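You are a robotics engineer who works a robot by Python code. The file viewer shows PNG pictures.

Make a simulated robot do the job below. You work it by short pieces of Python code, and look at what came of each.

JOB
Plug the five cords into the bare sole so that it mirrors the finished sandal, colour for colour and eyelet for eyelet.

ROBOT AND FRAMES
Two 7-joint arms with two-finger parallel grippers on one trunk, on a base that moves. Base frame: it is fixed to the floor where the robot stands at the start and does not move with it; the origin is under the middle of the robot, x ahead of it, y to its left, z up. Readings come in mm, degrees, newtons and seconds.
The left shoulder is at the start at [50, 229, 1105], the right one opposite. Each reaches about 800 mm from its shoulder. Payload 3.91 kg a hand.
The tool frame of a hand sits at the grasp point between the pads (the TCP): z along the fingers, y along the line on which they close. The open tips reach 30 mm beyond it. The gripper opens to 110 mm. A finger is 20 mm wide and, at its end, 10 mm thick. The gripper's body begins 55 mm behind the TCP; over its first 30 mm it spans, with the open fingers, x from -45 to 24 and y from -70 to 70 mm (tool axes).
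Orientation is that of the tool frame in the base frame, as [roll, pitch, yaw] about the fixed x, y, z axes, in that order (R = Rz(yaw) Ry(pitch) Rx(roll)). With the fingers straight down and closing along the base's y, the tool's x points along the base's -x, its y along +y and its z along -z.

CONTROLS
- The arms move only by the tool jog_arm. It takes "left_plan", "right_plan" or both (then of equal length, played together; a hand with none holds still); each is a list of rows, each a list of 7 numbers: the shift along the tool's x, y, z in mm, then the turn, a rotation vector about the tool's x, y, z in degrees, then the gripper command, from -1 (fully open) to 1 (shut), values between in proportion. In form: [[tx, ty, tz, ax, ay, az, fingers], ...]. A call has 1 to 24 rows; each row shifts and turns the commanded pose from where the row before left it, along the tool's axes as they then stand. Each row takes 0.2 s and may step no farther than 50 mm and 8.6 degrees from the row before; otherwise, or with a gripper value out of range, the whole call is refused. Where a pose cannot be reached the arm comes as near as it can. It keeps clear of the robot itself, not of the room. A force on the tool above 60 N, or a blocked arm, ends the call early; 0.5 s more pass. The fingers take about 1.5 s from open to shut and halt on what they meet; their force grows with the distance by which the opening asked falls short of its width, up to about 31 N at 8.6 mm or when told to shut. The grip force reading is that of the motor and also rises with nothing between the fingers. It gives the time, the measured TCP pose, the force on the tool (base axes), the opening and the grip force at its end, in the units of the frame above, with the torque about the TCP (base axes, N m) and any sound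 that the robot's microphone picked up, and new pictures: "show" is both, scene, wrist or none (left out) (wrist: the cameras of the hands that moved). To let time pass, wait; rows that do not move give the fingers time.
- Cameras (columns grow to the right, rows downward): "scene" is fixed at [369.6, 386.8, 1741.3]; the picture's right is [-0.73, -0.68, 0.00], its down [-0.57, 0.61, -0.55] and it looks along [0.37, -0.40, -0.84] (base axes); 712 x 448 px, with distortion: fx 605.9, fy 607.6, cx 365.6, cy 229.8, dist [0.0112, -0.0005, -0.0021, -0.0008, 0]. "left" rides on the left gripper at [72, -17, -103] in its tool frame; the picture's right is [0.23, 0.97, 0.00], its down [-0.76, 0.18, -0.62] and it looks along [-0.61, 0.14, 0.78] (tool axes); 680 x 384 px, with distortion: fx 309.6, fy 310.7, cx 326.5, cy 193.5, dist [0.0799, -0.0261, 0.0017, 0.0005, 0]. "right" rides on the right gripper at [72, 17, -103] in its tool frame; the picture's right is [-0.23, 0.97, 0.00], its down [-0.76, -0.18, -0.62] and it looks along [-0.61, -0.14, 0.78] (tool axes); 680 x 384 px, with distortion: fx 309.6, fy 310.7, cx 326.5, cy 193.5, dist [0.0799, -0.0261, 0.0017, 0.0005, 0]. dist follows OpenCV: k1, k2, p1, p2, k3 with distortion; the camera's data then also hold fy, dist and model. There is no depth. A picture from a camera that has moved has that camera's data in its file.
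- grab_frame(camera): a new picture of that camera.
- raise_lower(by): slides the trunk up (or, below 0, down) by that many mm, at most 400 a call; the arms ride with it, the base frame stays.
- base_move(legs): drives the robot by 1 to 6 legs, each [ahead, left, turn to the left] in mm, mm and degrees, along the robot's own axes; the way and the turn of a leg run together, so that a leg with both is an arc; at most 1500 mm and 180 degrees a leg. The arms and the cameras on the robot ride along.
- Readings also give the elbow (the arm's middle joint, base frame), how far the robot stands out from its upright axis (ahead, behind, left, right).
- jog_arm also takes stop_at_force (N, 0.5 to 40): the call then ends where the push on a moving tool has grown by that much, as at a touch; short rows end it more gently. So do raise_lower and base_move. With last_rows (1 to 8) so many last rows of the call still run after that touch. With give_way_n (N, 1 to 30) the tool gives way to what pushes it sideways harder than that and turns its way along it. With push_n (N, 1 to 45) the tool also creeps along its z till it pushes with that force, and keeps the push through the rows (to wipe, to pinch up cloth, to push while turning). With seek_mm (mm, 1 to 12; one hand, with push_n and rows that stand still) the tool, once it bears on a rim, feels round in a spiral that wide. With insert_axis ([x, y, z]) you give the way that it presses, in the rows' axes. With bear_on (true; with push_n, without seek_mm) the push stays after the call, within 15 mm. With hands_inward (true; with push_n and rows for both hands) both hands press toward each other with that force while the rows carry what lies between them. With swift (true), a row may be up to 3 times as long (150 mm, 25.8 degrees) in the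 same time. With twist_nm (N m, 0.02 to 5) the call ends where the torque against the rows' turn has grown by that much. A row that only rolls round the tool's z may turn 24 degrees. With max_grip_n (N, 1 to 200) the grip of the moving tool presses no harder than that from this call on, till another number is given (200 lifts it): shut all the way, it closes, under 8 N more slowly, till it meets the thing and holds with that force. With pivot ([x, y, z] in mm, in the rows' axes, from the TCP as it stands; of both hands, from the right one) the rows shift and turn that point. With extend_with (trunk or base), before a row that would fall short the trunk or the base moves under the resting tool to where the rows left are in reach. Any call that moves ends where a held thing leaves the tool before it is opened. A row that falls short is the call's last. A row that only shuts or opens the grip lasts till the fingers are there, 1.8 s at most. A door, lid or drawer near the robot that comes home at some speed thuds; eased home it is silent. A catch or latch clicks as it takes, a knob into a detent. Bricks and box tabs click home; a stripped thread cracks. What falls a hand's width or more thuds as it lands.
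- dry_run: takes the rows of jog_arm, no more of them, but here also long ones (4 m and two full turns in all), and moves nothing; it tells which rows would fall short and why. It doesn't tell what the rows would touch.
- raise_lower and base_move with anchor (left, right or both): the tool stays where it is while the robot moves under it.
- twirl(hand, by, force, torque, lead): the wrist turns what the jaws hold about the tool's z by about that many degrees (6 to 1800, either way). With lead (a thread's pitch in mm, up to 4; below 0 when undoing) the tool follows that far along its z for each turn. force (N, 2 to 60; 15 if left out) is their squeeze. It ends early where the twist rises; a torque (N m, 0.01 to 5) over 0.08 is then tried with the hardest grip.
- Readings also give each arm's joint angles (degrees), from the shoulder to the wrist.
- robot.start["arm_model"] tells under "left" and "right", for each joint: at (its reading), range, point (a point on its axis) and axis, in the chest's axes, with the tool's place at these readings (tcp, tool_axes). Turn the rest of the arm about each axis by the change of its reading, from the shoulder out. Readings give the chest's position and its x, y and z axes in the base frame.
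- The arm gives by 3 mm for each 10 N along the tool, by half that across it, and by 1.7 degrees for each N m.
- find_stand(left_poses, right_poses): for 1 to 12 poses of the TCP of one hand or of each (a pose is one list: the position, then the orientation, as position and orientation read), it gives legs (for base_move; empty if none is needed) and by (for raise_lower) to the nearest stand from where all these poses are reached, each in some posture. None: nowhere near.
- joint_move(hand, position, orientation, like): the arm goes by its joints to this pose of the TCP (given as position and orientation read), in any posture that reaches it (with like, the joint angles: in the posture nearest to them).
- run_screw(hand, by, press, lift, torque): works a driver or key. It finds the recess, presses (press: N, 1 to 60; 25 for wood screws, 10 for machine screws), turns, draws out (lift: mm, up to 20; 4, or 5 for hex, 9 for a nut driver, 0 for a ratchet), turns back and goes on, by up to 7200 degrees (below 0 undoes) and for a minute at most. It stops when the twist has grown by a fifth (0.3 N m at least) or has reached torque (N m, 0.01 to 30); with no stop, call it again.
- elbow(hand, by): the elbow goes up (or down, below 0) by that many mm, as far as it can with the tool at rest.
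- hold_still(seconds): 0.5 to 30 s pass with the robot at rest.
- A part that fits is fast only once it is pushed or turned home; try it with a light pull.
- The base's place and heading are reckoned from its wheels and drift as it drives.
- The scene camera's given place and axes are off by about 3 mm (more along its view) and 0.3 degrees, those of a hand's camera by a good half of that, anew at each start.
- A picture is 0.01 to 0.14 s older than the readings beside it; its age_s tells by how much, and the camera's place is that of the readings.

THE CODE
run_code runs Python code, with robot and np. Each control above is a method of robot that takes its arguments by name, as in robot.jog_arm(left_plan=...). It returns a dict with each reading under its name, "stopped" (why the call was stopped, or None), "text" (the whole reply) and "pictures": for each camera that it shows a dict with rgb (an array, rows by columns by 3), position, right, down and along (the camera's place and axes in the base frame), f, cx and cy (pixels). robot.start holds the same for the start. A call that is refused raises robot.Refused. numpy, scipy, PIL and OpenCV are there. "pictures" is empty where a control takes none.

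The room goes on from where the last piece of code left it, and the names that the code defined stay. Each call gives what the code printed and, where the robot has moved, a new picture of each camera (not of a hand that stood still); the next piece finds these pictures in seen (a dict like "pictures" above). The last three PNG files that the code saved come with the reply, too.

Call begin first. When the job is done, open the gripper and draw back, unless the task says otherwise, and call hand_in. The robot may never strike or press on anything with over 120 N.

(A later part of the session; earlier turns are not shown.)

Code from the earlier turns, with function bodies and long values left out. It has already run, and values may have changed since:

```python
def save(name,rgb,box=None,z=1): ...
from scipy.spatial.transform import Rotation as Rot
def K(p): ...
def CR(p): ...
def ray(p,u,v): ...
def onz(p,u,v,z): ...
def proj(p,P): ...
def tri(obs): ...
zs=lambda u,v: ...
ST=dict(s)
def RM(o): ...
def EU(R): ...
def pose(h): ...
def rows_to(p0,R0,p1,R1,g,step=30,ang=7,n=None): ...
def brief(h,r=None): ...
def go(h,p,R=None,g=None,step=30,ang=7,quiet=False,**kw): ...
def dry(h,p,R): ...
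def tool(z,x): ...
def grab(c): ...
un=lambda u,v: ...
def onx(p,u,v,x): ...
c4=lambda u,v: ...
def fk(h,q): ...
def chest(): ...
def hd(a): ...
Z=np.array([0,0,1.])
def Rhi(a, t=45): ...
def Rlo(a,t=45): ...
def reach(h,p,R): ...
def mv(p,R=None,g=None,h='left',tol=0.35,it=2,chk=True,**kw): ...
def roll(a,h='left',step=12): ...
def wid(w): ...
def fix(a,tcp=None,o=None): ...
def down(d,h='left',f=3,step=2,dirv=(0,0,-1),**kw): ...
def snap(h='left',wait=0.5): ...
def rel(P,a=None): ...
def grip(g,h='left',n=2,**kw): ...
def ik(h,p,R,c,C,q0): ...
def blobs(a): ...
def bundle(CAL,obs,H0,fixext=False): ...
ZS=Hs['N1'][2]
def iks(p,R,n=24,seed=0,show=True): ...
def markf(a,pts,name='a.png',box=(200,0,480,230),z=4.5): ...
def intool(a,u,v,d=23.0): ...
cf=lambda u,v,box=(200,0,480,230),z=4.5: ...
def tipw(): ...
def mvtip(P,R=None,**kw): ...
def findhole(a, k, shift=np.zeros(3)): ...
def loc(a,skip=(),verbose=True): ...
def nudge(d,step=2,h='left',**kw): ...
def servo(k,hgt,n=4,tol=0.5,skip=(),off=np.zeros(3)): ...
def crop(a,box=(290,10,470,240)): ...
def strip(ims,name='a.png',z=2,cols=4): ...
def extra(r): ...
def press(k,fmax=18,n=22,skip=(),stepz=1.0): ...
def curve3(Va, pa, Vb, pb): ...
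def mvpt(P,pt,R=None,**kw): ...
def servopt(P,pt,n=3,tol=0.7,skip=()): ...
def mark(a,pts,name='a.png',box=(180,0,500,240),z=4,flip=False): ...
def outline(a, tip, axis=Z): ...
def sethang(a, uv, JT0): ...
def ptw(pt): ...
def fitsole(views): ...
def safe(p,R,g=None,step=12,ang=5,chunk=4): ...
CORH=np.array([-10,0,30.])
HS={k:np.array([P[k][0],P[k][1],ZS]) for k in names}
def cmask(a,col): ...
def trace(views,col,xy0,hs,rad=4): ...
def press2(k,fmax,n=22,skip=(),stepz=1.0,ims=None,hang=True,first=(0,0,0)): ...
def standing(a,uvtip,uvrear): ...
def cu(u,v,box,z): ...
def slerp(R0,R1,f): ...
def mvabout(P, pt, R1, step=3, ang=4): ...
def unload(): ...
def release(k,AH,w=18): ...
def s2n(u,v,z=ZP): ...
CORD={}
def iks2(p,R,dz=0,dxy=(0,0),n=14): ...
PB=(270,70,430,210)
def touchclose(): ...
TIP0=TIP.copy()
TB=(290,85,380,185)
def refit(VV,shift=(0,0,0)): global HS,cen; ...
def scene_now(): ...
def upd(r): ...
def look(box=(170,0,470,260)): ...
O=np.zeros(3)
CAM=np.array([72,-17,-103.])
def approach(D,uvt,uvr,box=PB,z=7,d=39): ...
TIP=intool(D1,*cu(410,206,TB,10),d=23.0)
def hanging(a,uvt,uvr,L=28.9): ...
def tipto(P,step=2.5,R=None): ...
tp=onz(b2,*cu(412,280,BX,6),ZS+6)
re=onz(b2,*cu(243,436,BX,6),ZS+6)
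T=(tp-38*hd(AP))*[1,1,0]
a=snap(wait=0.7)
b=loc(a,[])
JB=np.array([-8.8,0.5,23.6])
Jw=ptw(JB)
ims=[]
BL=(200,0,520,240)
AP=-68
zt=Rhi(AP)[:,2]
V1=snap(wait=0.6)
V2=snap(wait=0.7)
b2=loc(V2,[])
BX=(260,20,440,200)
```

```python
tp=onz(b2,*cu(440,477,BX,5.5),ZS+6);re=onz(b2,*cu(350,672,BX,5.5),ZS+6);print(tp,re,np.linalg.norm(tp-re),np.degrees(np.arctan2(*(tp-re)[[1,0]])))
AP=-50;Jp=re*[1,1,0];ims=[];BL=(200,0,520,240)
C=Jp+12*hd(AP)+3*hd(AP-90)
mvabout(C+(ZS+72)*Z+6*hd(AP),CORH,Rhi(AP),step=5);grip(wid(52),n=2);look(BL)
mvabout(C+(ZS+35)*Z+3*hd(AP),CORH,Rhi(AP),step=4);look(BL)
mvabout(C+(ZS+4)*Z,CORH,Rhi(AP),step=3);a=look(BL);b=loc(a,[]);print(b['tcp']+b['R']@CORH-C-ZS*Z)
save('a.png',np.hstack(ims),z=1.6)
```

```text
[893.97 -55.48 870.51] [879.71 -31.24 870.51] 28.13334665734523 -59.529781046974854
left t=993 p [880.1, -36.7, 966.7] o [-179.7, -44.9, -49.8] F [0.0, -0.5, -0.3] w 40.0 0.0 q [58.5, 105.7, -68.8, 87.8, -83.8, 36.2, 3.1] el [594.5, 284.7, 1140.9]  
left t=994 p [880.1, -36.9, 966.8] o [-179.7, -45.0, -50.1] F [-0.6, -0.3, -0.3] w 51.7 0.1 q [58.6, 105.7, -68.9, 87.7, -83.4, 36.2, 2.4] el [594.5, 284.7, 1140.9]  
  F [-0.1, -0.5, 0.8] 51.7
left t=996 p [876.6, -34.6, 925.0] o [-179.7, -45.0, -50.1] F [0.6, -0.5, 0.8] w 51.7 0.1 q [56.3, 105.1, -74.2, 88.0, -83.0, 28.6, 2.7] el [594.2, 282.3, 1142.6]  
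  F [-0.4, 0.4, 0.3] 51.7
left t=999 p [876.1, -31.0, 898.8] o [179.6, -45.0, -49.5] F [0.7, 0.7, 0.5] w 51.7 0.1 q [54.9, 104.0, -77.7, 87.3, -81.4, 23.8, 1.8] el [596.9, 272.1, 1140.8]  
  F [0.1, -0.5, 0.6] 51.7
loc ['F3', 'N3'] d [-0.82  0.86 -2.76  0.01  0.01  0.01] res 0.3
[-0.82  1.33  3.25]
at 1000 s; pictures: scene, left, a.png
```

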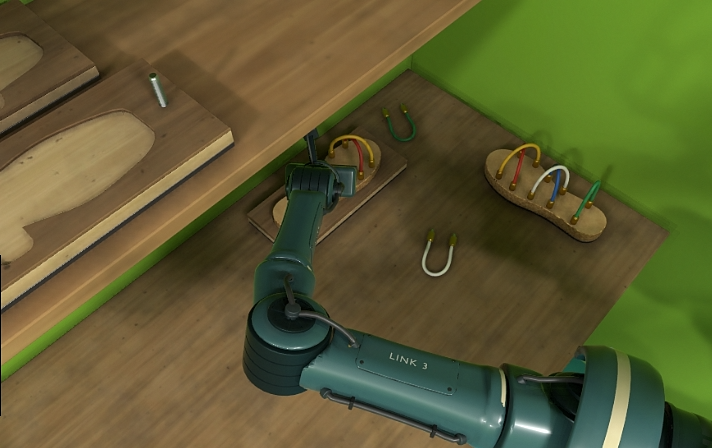

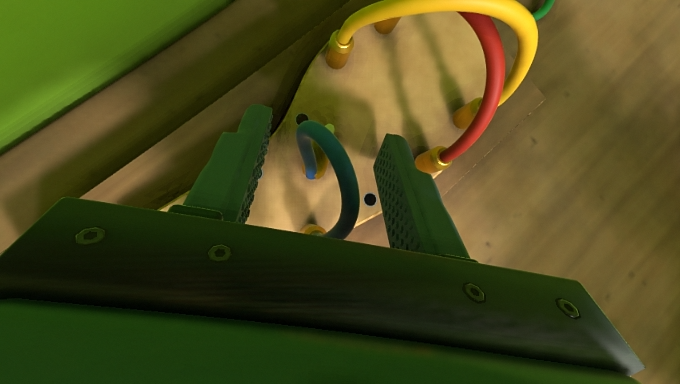

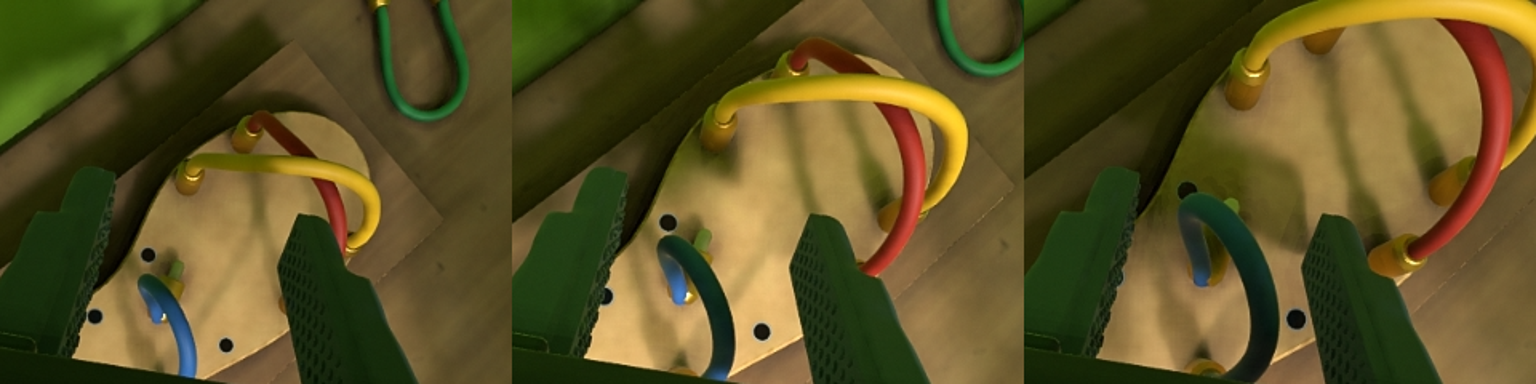

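```python
ims=[];BL=(240,40,440,240)
nudge(-1.5*Z+1.5*hd(AP+90)-2*hd(AP))
for w in (34,24,16):
    grip(wid(w),n=3);a=look(BL)
save('a.png',np.hstack(ims),z=2.6)
b=loc(a,[]);print(b['tcp'][2]-ZS)
mark(b,[b['tcp']*[1,1,0]+39*hd(AP)+(ZS+6)*Z],'b.png',TB,10)
```

```text
left t=1001 p [877.3, -28.1, 895.1] o [179.6, -45.0, -49.4] F [-0.1, 0.6, 0.4] w 33.8 0.0 q [55.0, 104.1, -78.3, 87.1, -80.5, 23.2, 0.9] el [596.8, 279.5, 1137.3]  
  F [0.6, -1.4, 0.3] 33.8
left t=1003 p [877.3, -28.1, 895.1] o [179.6, -45.0, -49.4] F [-0.6, -0.1, 0.2] w 23.8 0.1 q [55.0, 104.1, -78.3, 87.1, -80.5, 23.2, 0.9] el [596.9, 276.1, 1138.8]  
  F [0.9, -0.4, 0.6] 23.8
left t=1005 p [877.2, -28.2, 895.1] o [179.6, -45.0, -49.4] F [-0.8, -0.2, -0.8] w 15.3 0.3 q [54.9, 104.1, -78.3, 87.1, -80.6, 23.2, 1.0] el [596.1, 276.1, 1139.4]  
  F [0.1, -0.7, -0.3] 15.3
loc ['F4'] d [-0.91  1.23 -0.19  0.    0.    0.01] res 0.1
30.407631882210353
at 1005 s; pictures: scene, left, a.png, b.png
```

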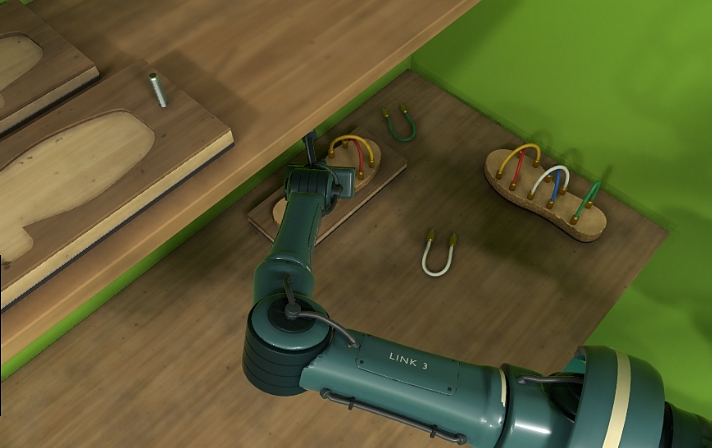

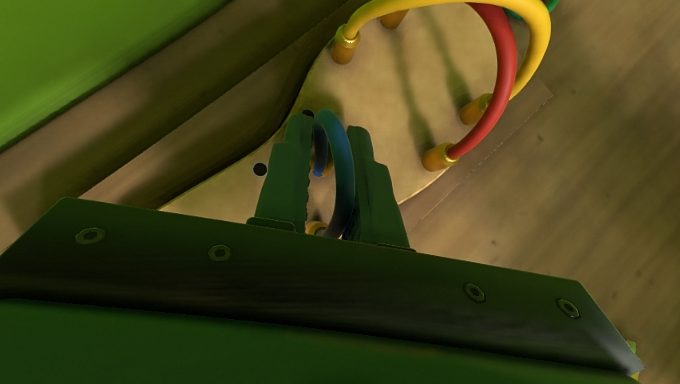

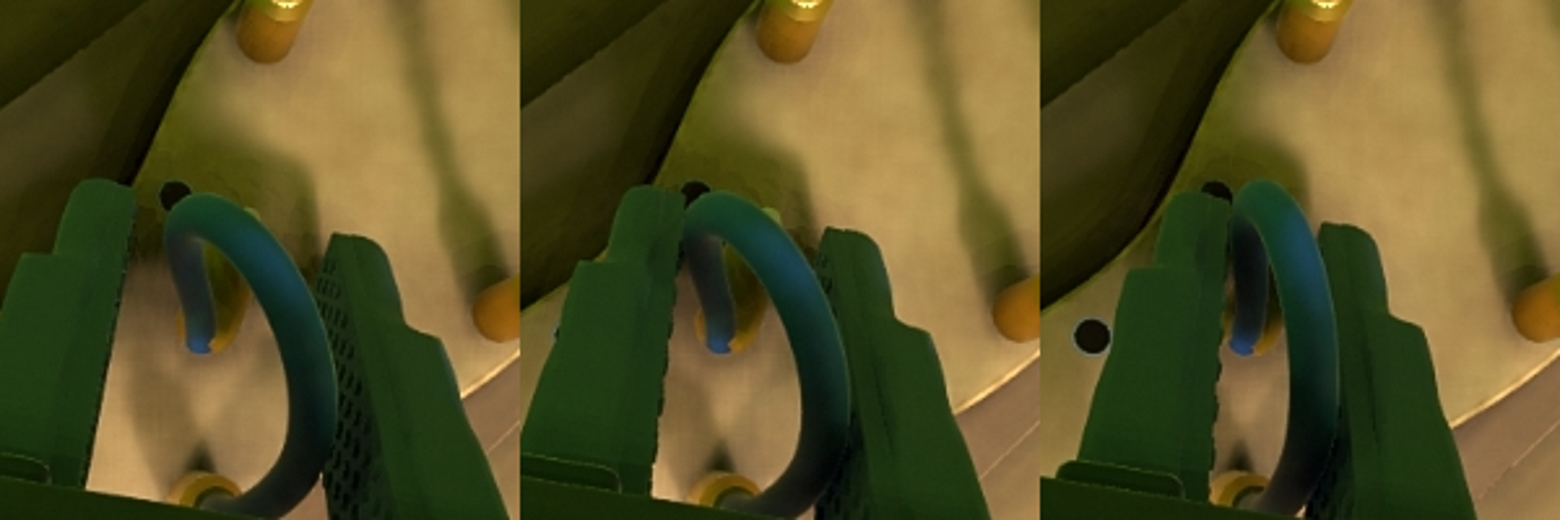

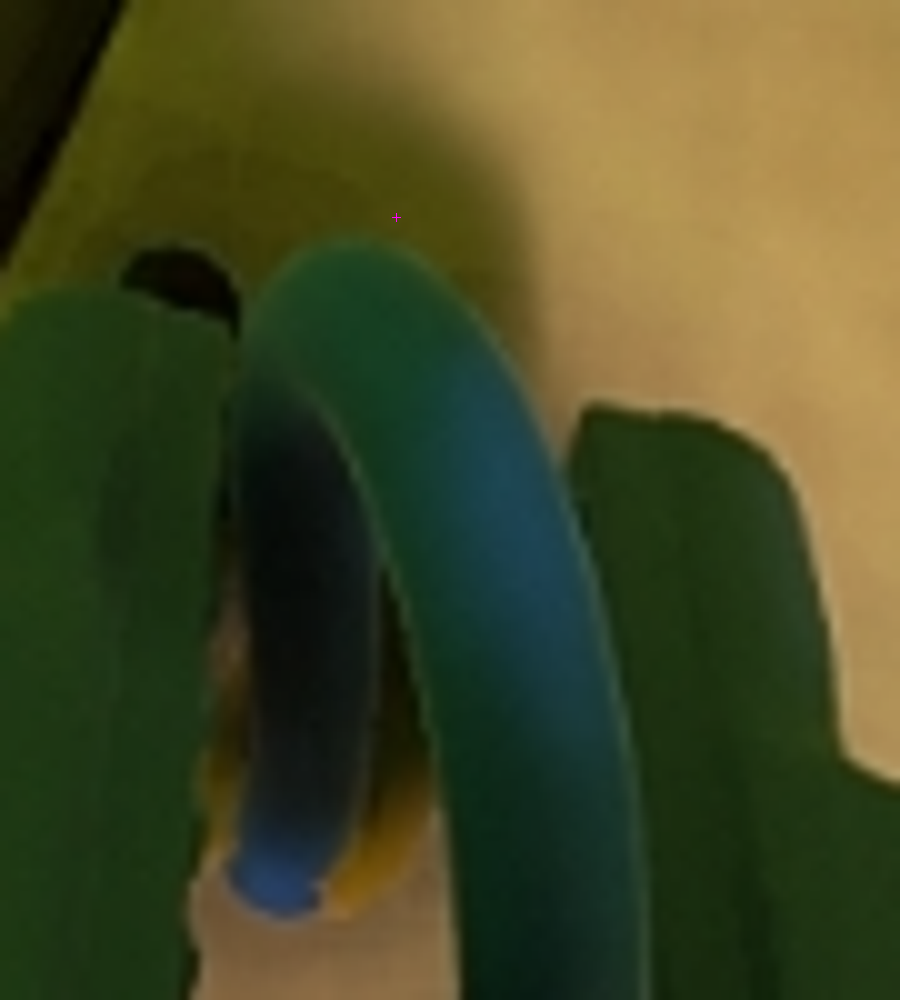

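```python
grip(wid(20),n=2)
nudge(-5.8*hd(AP)-1.0*Z,step=1.5)
a=snap(wait=0.6);b=loc(a,[]);print(b['tcp'][2]-ZS,ST['left_force'])
mark(b,[b['tcp']*[1,1,0]+39*hd(AP)+(ZS+6)*Z,b['tcp']*[1,1,0]+10.1*hd(AP)+(ZS+6)*Z],'b.png',TB,10)
```

```text
left t=1006 p [877.3, -28.2, 895.1] o [179.6, -45.0, -49.4] F [-0.2, 1.2, -0.1] w 19.9 0.1 q [54.9, 104.1, -78.3, 87.1, -80.6, 23.2, 1.0] el [596.1, 276.1, 1139.4]  
no holes
30.393521884060874 [0.2, -0.1, -0.3]
at 1008 s; pictures: scene, left, b.png
```

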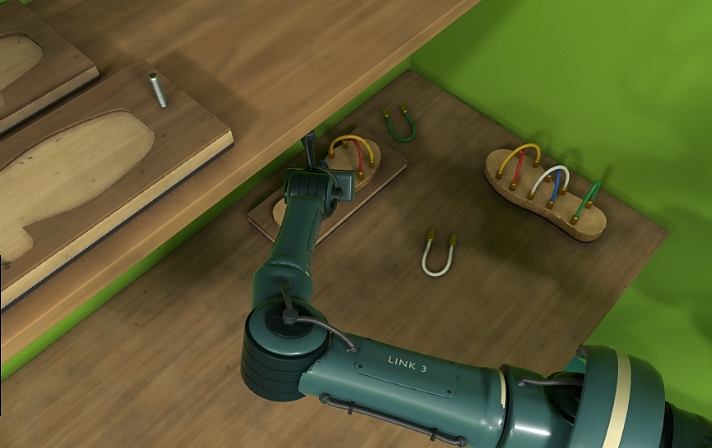

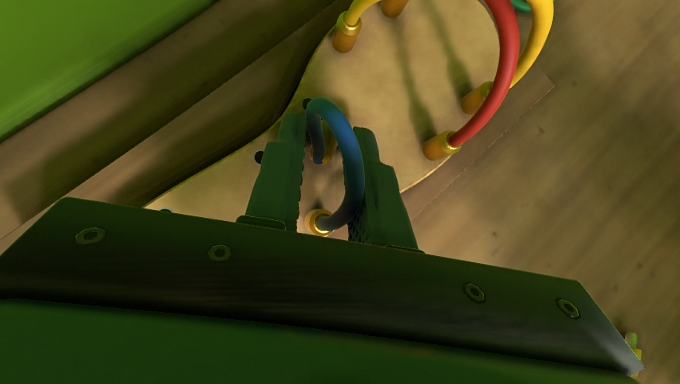

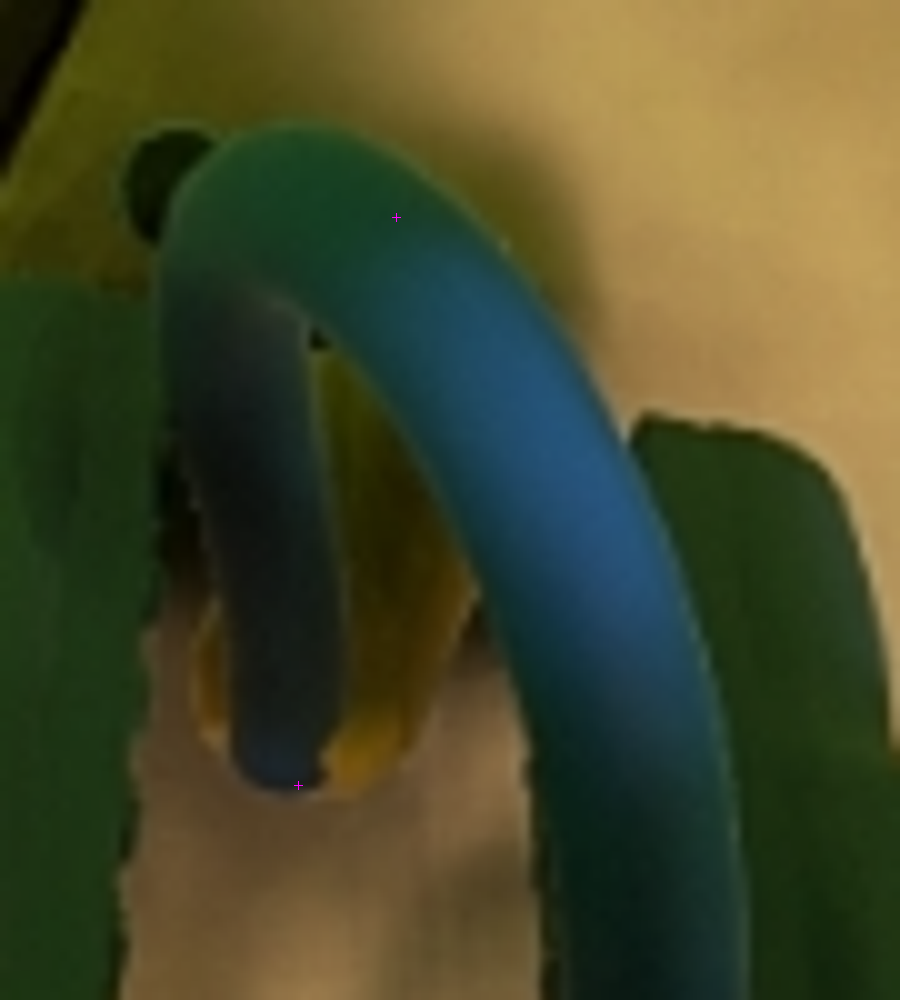

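```python
nudge(-0.9*Z+0.3*hd(AP));grip(wid(15),n=2);grip(1,n=3)
D1=snap(wait=0.5);print(D1['tcp'][2]-ZS-6)
JB=np.array([-9.2,0.5,23.7]);print(ptw(JB))
ims=[];BL=(120,0,560,260)
mvabout([884,-34,ZS+28],JB,Rhi(-46,43),step=3);look(BL)
mvabout([890,-37,ZS+55],JB,Rhi(-38,36),step=3);a=look(BL)
save('a.png',np.hstack(ims),z=1.6);mark(a,[a['tcp']+a['R']@TIP0],'b.png',TB,10)
R0=Rhi(-38,36);R1=Rlo(-82)
print(np.degrees(Rot.from_matrix(R0.T@R1).magnitude()))
for f in np.linspace(0,1,7):
    R=slerp(R0,R1,f);J=np.array([890,-37,ZS+55])*(1-f)+np.array([898,-40,ZS+48])*f;p=J-R@JB
    print(round(f,2),'z',R[:,2].round(2),'x',R[:,0].round(2),'cam',(p+R@CAM-ZS*Z).round(),'tip',(p+R@TIP-ZS*Z).round(),'wr',(p-R[:,2]*240).round())
```

```text
left t=1009 p [873.3, -25.3, 894.8] o [179.6, -45.0, -49.4] F [0.0, -0.1, -0.1] w 14.0 0.2 q [58.1, 104.7, -81.3, 88.1, -81.9, 23.2, 1.7] el [595.5, 281.2, 1136.2]  
left t=1010 p [873.2, -25.4, 894.9] o [179.6, -45.0, -49.4] F [-0.6, -0.3, -0.5] w 10.7 27.8 q [58.0, 104.7, -81.3, 88.1, -82.0, 23.2, 1.8] el [595.5, 281.2, 1136.2]  
24.393521884060874
[879.37 -33.62 871.64]
left t=1013 p [877.3, -25.2, 915.5] o [-179.9, -43.0, -46.5] F [0.3, -0.1, -0.1] w 10.7 27.9 q [57.0, 105.0, -75.6, 88.5, -88.3, 30.1, 10.0] el [595.2, 279.5, 1141.6]  
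  F [-0.2, -0.5, 0.4] 10.7
left t=1016 p [887.1, -34.0, 944.4] o [-180.0, -35.6, -37.8] F [-0.6, -0.5, -0.4] w 10.7 27.9 q [57.0, 100.4, -64.9, 84.6, -95.6, 49.0, 20.8] el [606.9, 262.1, 1131.4]  
  F [0.1, -0.4, 0.4] 10.7
146.8998656481364
0.0 z [ 0.46 -0.36 -0.81] x [ 0.64 -0.5   0.59] cam [894. -18. 205.] tip [913. -55.  51.] wr [ 774.   54. 1138.]
0.17 z [ 0.36 -0.35 -0.86] x [ 0.88 -0.18  0.44] cam [922.   9. 195.] tip [917. -48.  46.] wr [ 803.   54. 1150.]
0.33 z [ 0.26 -0.38 -0.89] x [0.96 0.16 0.21] cam [937.  39. 175.] tip [918. -42.  39.] wr [ 833.   65. 1153.]
0.5 z [ 0.17 -0.44 -0.88] x [ 0.88  0.47 -0.07] cam [937.  69. 149.] tip [916. -38.  32.] wr [ 858.   83. 1147.]
0.67 z [ 0.1  -0.53 -0.84] x [ 0.65  0.68 -0.35] cam [922.  92. 122.] tip [911. -36.  26.] wr [ 874.  107. 1134.]
0.83 z [ 0.08 -0.62 -0.78] x [ 0.3   0.76 -0.57] cam [894. 104.  97.] tip [904. -36.  22.] wr [ 879.  131. 1114.]
1.0 z [ 0.1  -0.7  -0.71] x [-0.1   0.7  -0.71] cam [860. 103.  80.] tip [898. -40.  19.] wr [ 871.  151. 1092.]
at 1016 s; pictures: scene, left, a.png, b.png
```

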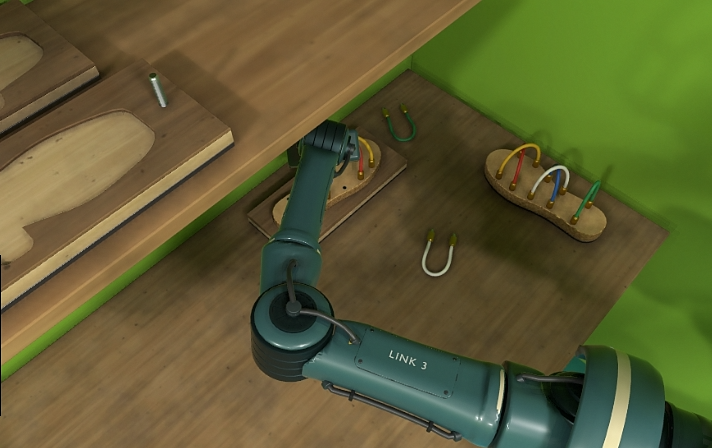

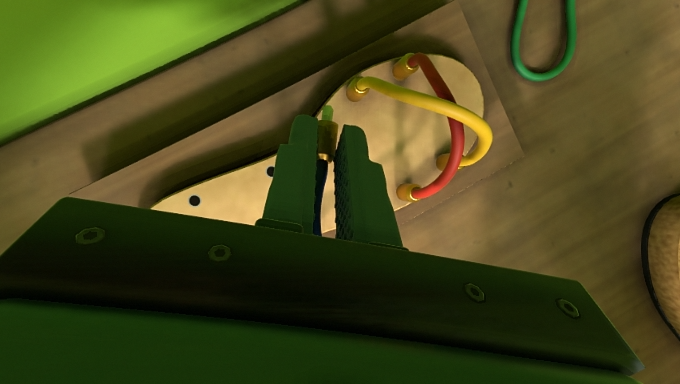

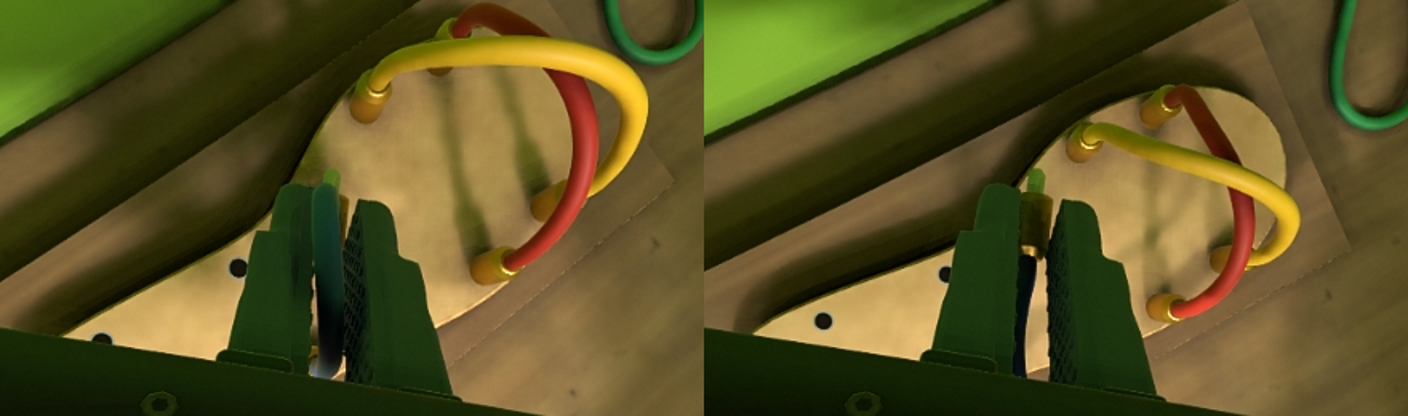

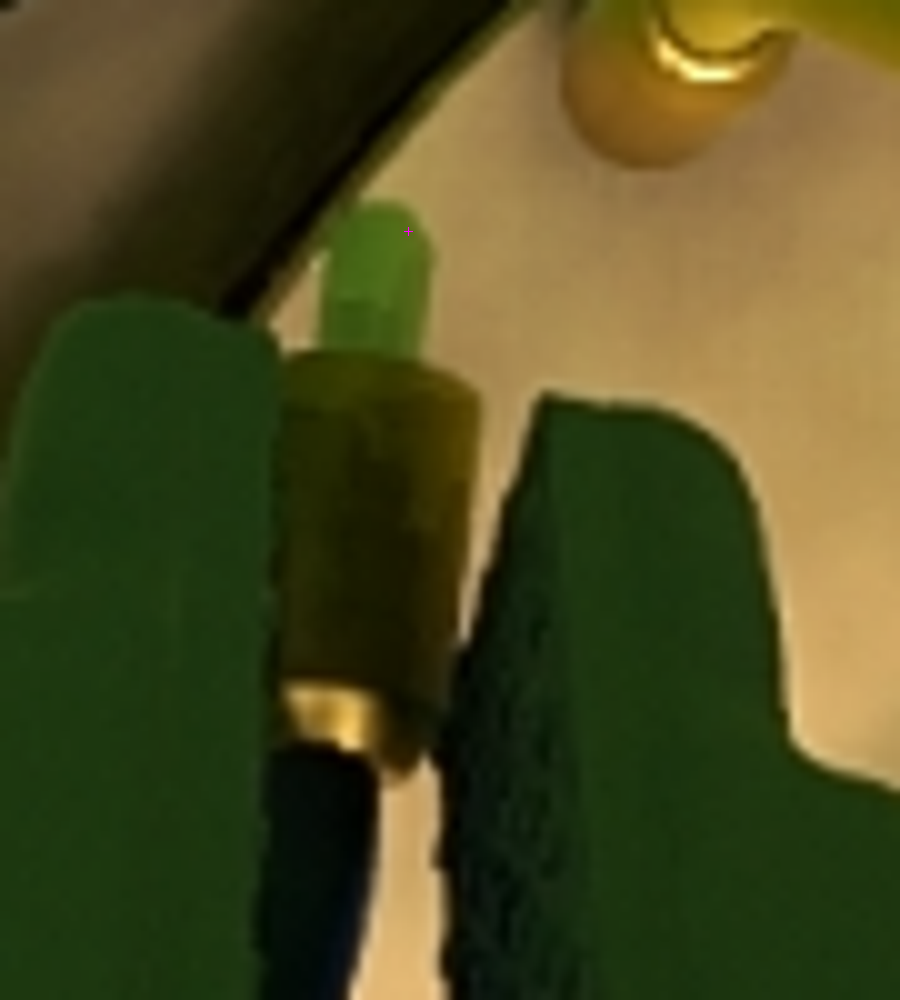

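```python
ims=[]
mvabout([892,-37,ZS+56],JB,slerp(R0,R1,0.25),step=3);look(BL)
mvabout([894,-37,ZS+54],JB,slerp(R0,R1,0.5),step=3);look(BL)
mvabout([895,-37,ZS+52],JB,slerp(R0,R1,0.75),step=3);look(BL)
mvabout([895,-38,ZS+42],JB,R1,step=3);a=look(BL);b=loc(a,[])
save('a.png',np.vstack([np.hstack(ims[:2]),np.hstack(ims[2:])]),z=1.6)
mark(a,[a['tcp']+a['R']@TIP0],'b.png',TB,10)
```

```text
left t=1018 p [891.1, -27.5, 944.2] o [159.0, -19.9, -0.6] F [-1.3, 0.0, -0.2] w 10.7 27.6 q [58.0, 96.6, -61.5, 74.6, -84.7, 59.2, 42.6] el [612.2, 244.6, 1124.5]  
  F [1.0, -0.6, 0.7] 10.7
left t=1022 p [898.0, -20.6, 940.3] o [152.0, 4.3, 28.1] F [0.6, -0.4, -0.3] w 10.7 27.5 q [57.9, 93.3, -60.2, 62.7, -71.5, 65.1, 63.5] el [619.7, 231.6, 1111.9]  
  F [-0.7, -0.2, -0.6] 10.7
left t=1024 p [897.4, -18.6, 929.8] o [157.6, 28.1, 56.7] F [-0.4, 0.0, -1.1] w 10.7 27.4 q [55.1, 93.5, -63.1, 57.3, -54.3, 63.1, 86.1] el [621.0, 233.4, 1113.9]  
  F [-0.9, 0.1, 0.1] 10.7
left t=1027 p [892.2, -14.2, 915.6] o [179.9, 45.5, 98.1] F [-0.4, 0.4, 0.8] w 10.7 27.8 q [50.8, 97.7, -71.6, 61.0, -30.7, 52.1, 107.4] el [611.4, 251.4, 1123.6]  
  F [0.2, 0.7, 0.0] 10.7
loc ['F3', 'F4'] d [-1.52 -0.34  0.09 -0.01  0.01  0.01] res 0.1
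at 1028 s; pictures: scene, left, a.png, b.png
```

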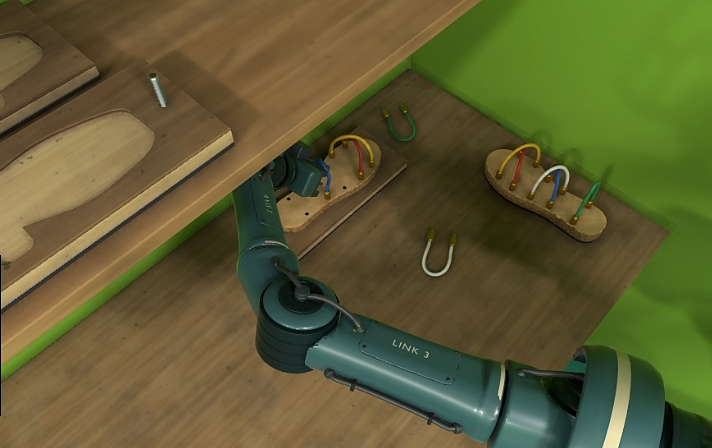

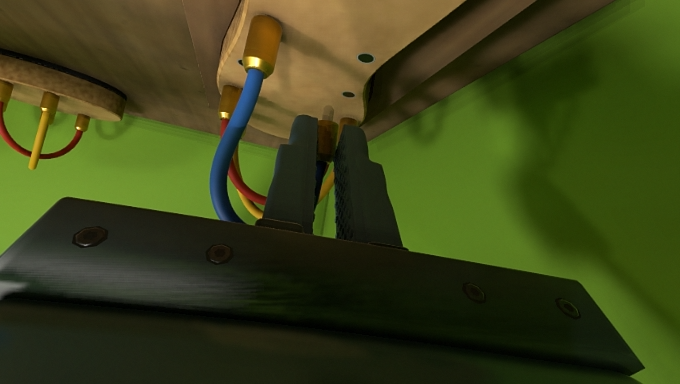

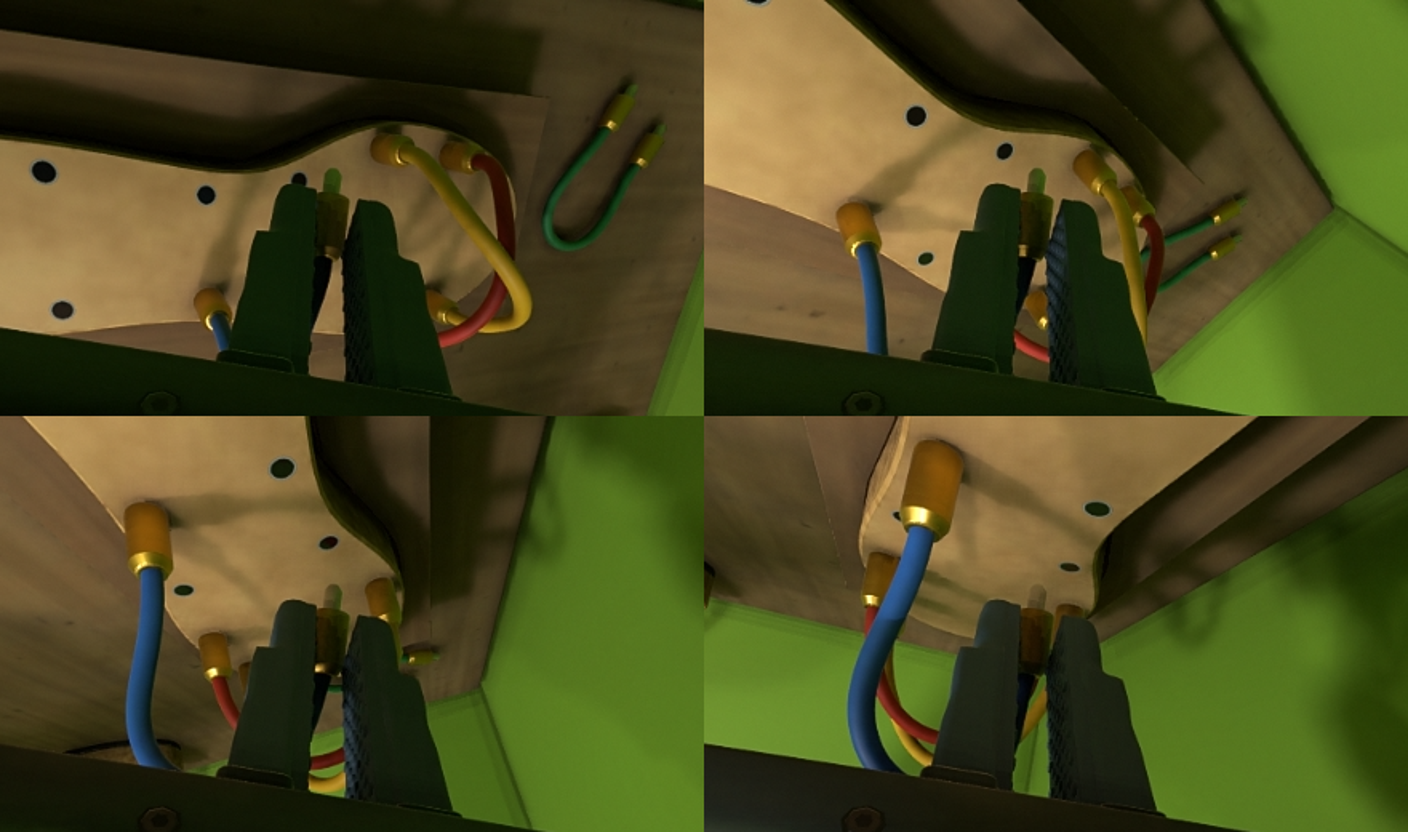

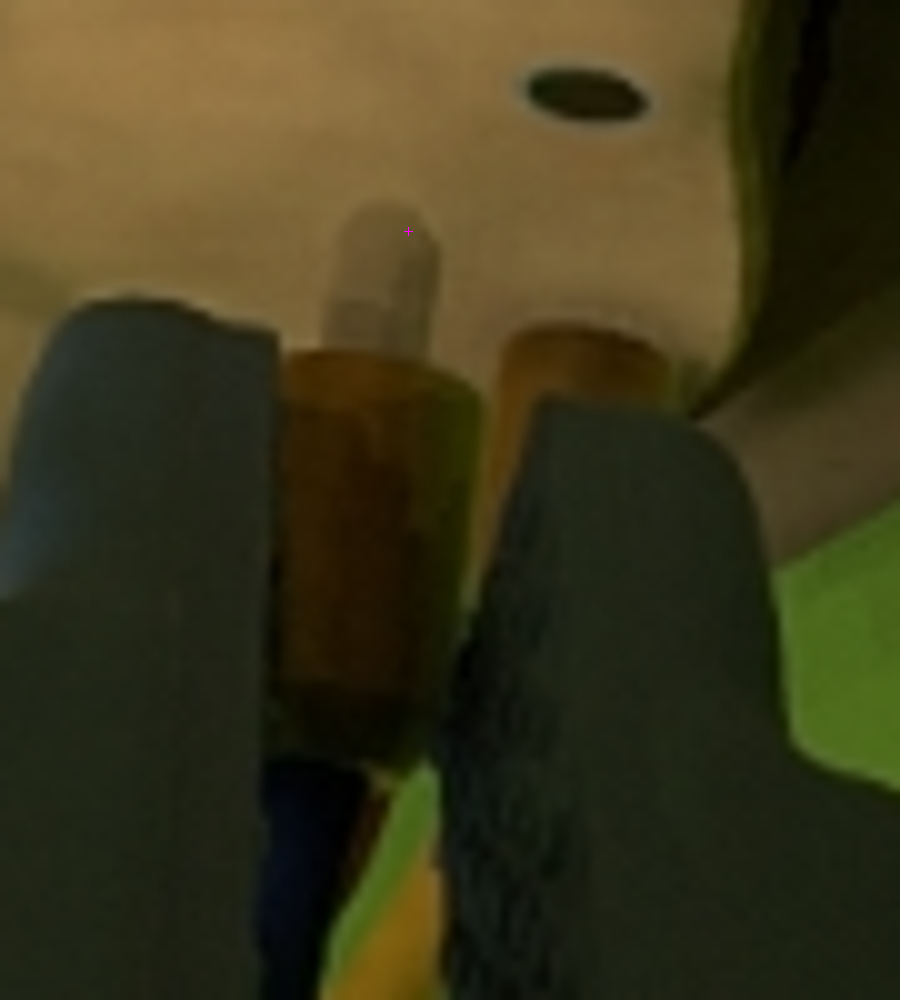

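```python
TIP=intool(a,*cu(392,200,TB,10),d=24.4);print(TIP)
AH=-80
mvabout(HS['F3']+7*Z,TIP,Rlo(AH),step=2)
b=servo('F3',3)
b,ims,sn=press2('F3',3.5,n=9,hang=False);print(sn)
strip(ims,'a.png');markf(b,[b['tcp']+b['R']@TIP,HS['F3']],'b.png',(295,70,365,150),12)
```

```text
[10.9  -0.26 45.41]
left t=1030 p [901.1, -23.1, 910.6] o [179.8, 44.6, 99.6] F [0.0, -0.5, -0.3] w 10.7 27.6 q [50.6, 95.0, -69.5, 58.1, -34.3, 52.1, 110.1] el [615.2, 239.8, 1113.8]  
loc ['F3', 'F4'] d [-1.08 -0.17  0.13 -0.01  0.01  0.  ] res 0.1
err [ 1.58  0.26 -3.38] F [-0.7, -0.7, 0.4]
loc ['F3', 'F4'] d [-1.61 -0.31  1.09 -0.02  0.    0.  ] res 0.3
err [ 0.67 -0.25 -0.81] F [-0.4, 0.7, -0.1]
loc ['F3', 'F4'] d [-1.25  0.71 -0.17 -0.03  0.    0.02] res 0.6
err [ 0.1   0.23 -0.14] F [0.5, 0.9, 0.5]
0 [ 0.86 -1.27  1.89] [0.2, 1.0, -0.9] 10.7 []
1 [ 0.46 -0.47  1.2 ] [-0.4, -0.2, -0.8] 10.7 []
2 [ 0.84 -1.47 -0.4 ] [-1.1, 0.2, -0.4] 10.7 []
3 [ 0.2  -0.42 -1.34] [-0.2, -0.1, 1.3] 10.7 []
4 [ 0.22 -0.69 -2.01] [0.3, -0.8, 1.7] 10.7 []
5 [ 0.51 -1.68 -3.35] [-0.3, -0.3, 2.4] 10.7 []
6 [ 0.57 -1.78 -3.61] [0.5, -0.6, 3.3] 10.7 []
7 [ 0.29 -1.19 -4.16] [-1.3, -0.9, 4.6] 10.7 []
False
at 1041 s; pictures: scene, left, a.png, b.png
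```

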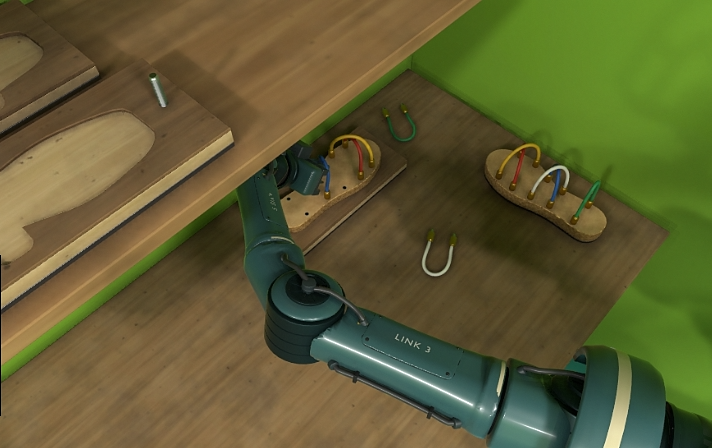

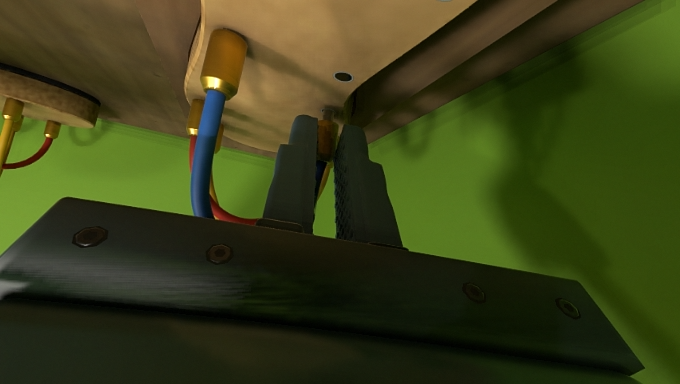

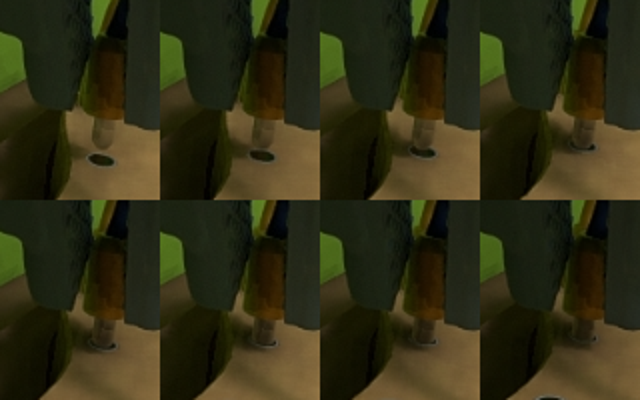

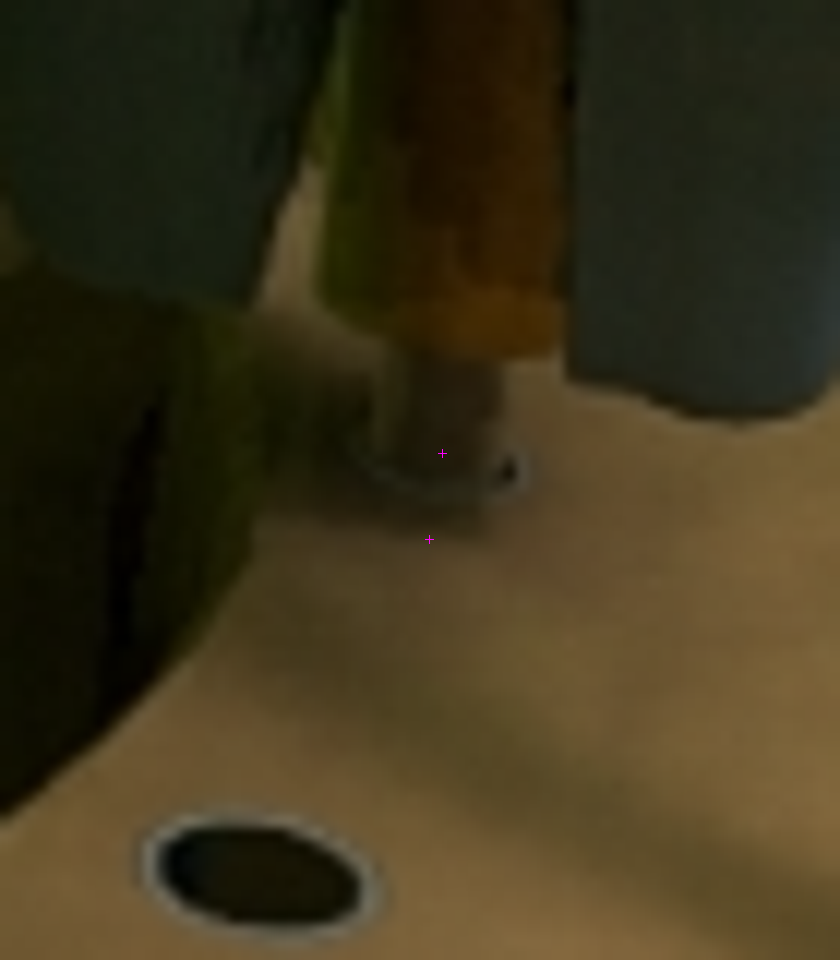

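```python
b,ims,sn=press2('F3',20,n=20,hang=False);print(sn)
strip(ims[-4:],'a.png')
if sn:
    release('F3',AH,w=19);nudge(-30*hd(AH)+30*Z,step=6);grip(wid(70),n=3)
    a=snap(wait=0.6);b=loc(a,[]);markf(b,[HS[k] for k in('N4','F3')],'b.png',(180,0,440,240),4)
```

```text
0 [ 0.19 -1.23 -4.26] [0.1, -0.4, 5.2] 10.7 []
1 [ 0.1  -0.94 -4.77] [0.3, -0.2, 5.9] 10.7 []
2 [-0.07 -0.52 -4.75] [-0.5, 0.1, 7.2] 10.7 []
3 [-0.12 -0.49 -5.12] [0.3, 0.3, 8.2] 10.7 []
4 [ 0.15 -0.99 -5.75] [-1.3, 0.3, 8.5] 10.7 []
5 [ 0.07 -0.9  -6.12] [-1.3, -0.3, 11.5] 10.7 []
6 [ 0.28 -1.17 -6.57] [-0.9, -0.3, 12.2] 10.7 []
7 [ 0.09 -1.21 -6.85] [-2.3, 2.0, 11.9] 10.7 []
8 [ 0.53 -2.28 -7.56] [-1.7, 1.0, 12.6] 10.7 []
   >>> heard: snap
9 [ -0.22  -0.64 -10.49] [-1.7, -0.1, 10.5] 10.7 ['heard: snap']
True
unloaded [ 0.4 -3.   3.8]
left t=1056 p [901.7, -23.7, 894.0] o [179.6, 45.0, 99.3] F [-0.2, 0.3, -0.2] w 18.8 0.0 q [49.2, 93.7, -71.2, 56.6, -30.3, 50.7, 106.5] el [618.9, 232.3, 1109.6]  
left t=1063 p [891.7, 42.6, 936.3] o [-179.9, 44.7, 100.1] F [0.4, 0.9, -0.6] w 70.3 0.1 q [48.3, 104.9, -73.8, 62.2, -23.5, 54.6, 103.1] el [596.8, 275.0, 1147.8]  
loc ['F4', 'F5', 'N3'] d [-0.33 -2.16 -0.86 -0.17  0.06  0.33] res 2.8
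at 1064 s; pictures: scene, left, a.png, b.png
```

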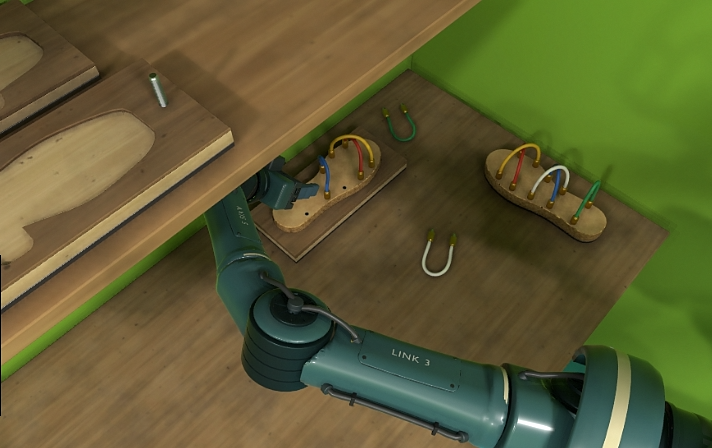

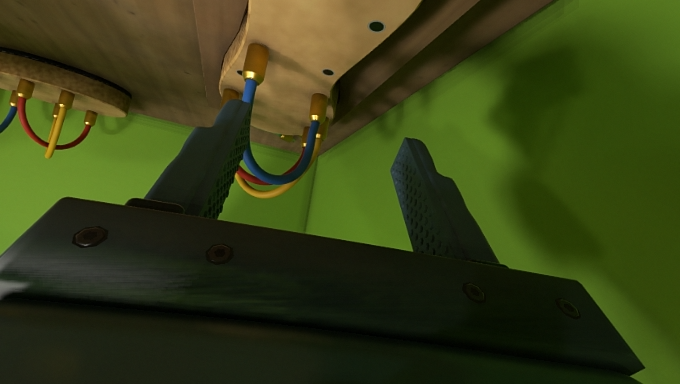

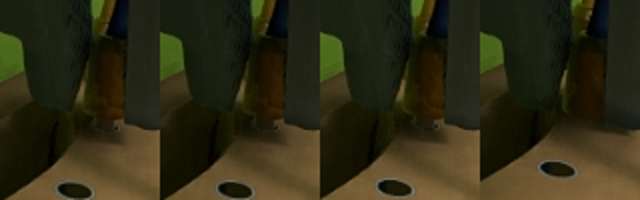

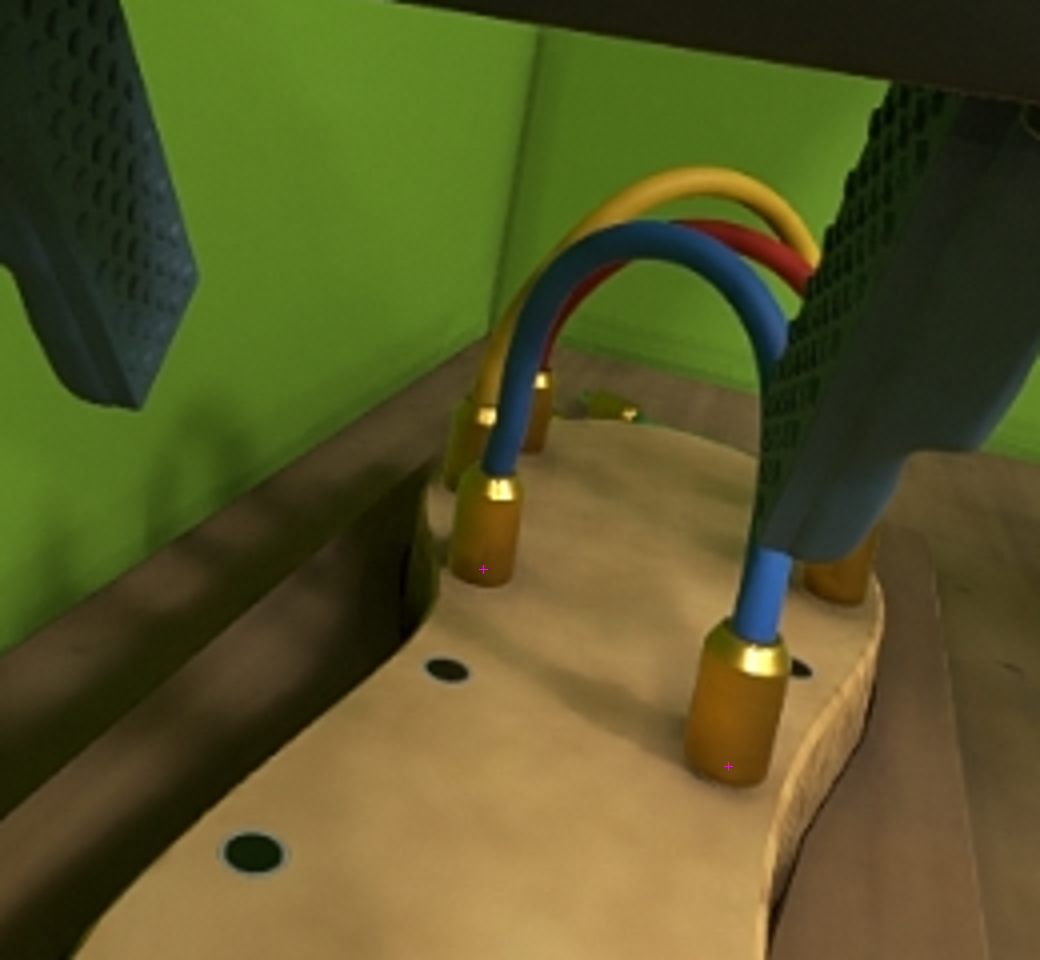

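```python
safe([810,70,1000],Rlo(-72),g=wid(26))
roll(180)
L=CORD['white'][0]+[-2,4,0];a0=CORD['white'][2]
safe([740,-20,990],Rhi(-62))
safe(L-22*hd(a0)+130*Z,Rhi(a0))
safe(L-22*hd(a0)+55*Z,Rhi(a0),step=8)
D=snap();mark(D,[],'a.png',PB,7)
```

```text
left t=1067 p [809.8, 70.6, 998.9] o [-180.0, 45.1, 107.7] F [0.2, -0.2, 0.3] w 25.5 0.0 q [48.3, 128.3, -74.9, 93.4, -22.4, 41.5, 114.7] el [518.9, 337.3, 1225.0]  
left t=1070 p [809.7, 70.6, 998.6] o [-179.6, -45.2, -72.7] F [0.2, 0.6, 0.0] w 25.5 0.1 q [87.6, 123.9, -83.9, 93.5, -60.2, 57.5, -41.9] el [521.5, 367.8, 1108.7]  
left t=1073 p [740.5, -19.6, 992.5] o [179.8, -44.8, -61.6] F [1.1, 0.2, -0.3] w 25.5 0.0 q [74.7, 122.7, -78.1, 117.7, -85.3, 40.5, 3.2] el [528.3, 358.1, 1146.6]  
left t=1076 p [674.4, -84.1, 953.6] o [179.8, -45.0, -60.1] F [0.5, -0.1, -0.2] w 25.5 0.1 q [72.5, 114.1, -81.2, 130.2, -115.9, 40.9, 38.9] el [560.0, 327.2, 1144.3]  
left t=1079 p [674.5, -81.8, 879.6] o [179.7, -44.9, -60.8] F [-0.6, 0.2, -0.3] w 25.5 0.1 q [71.6, 109.9, -95.8, 127.2, -136.3, 31.4, 52.1] el [575.5, 311.6, 1131.0]
at 1080 s; pictures: scene, left, a.png
```

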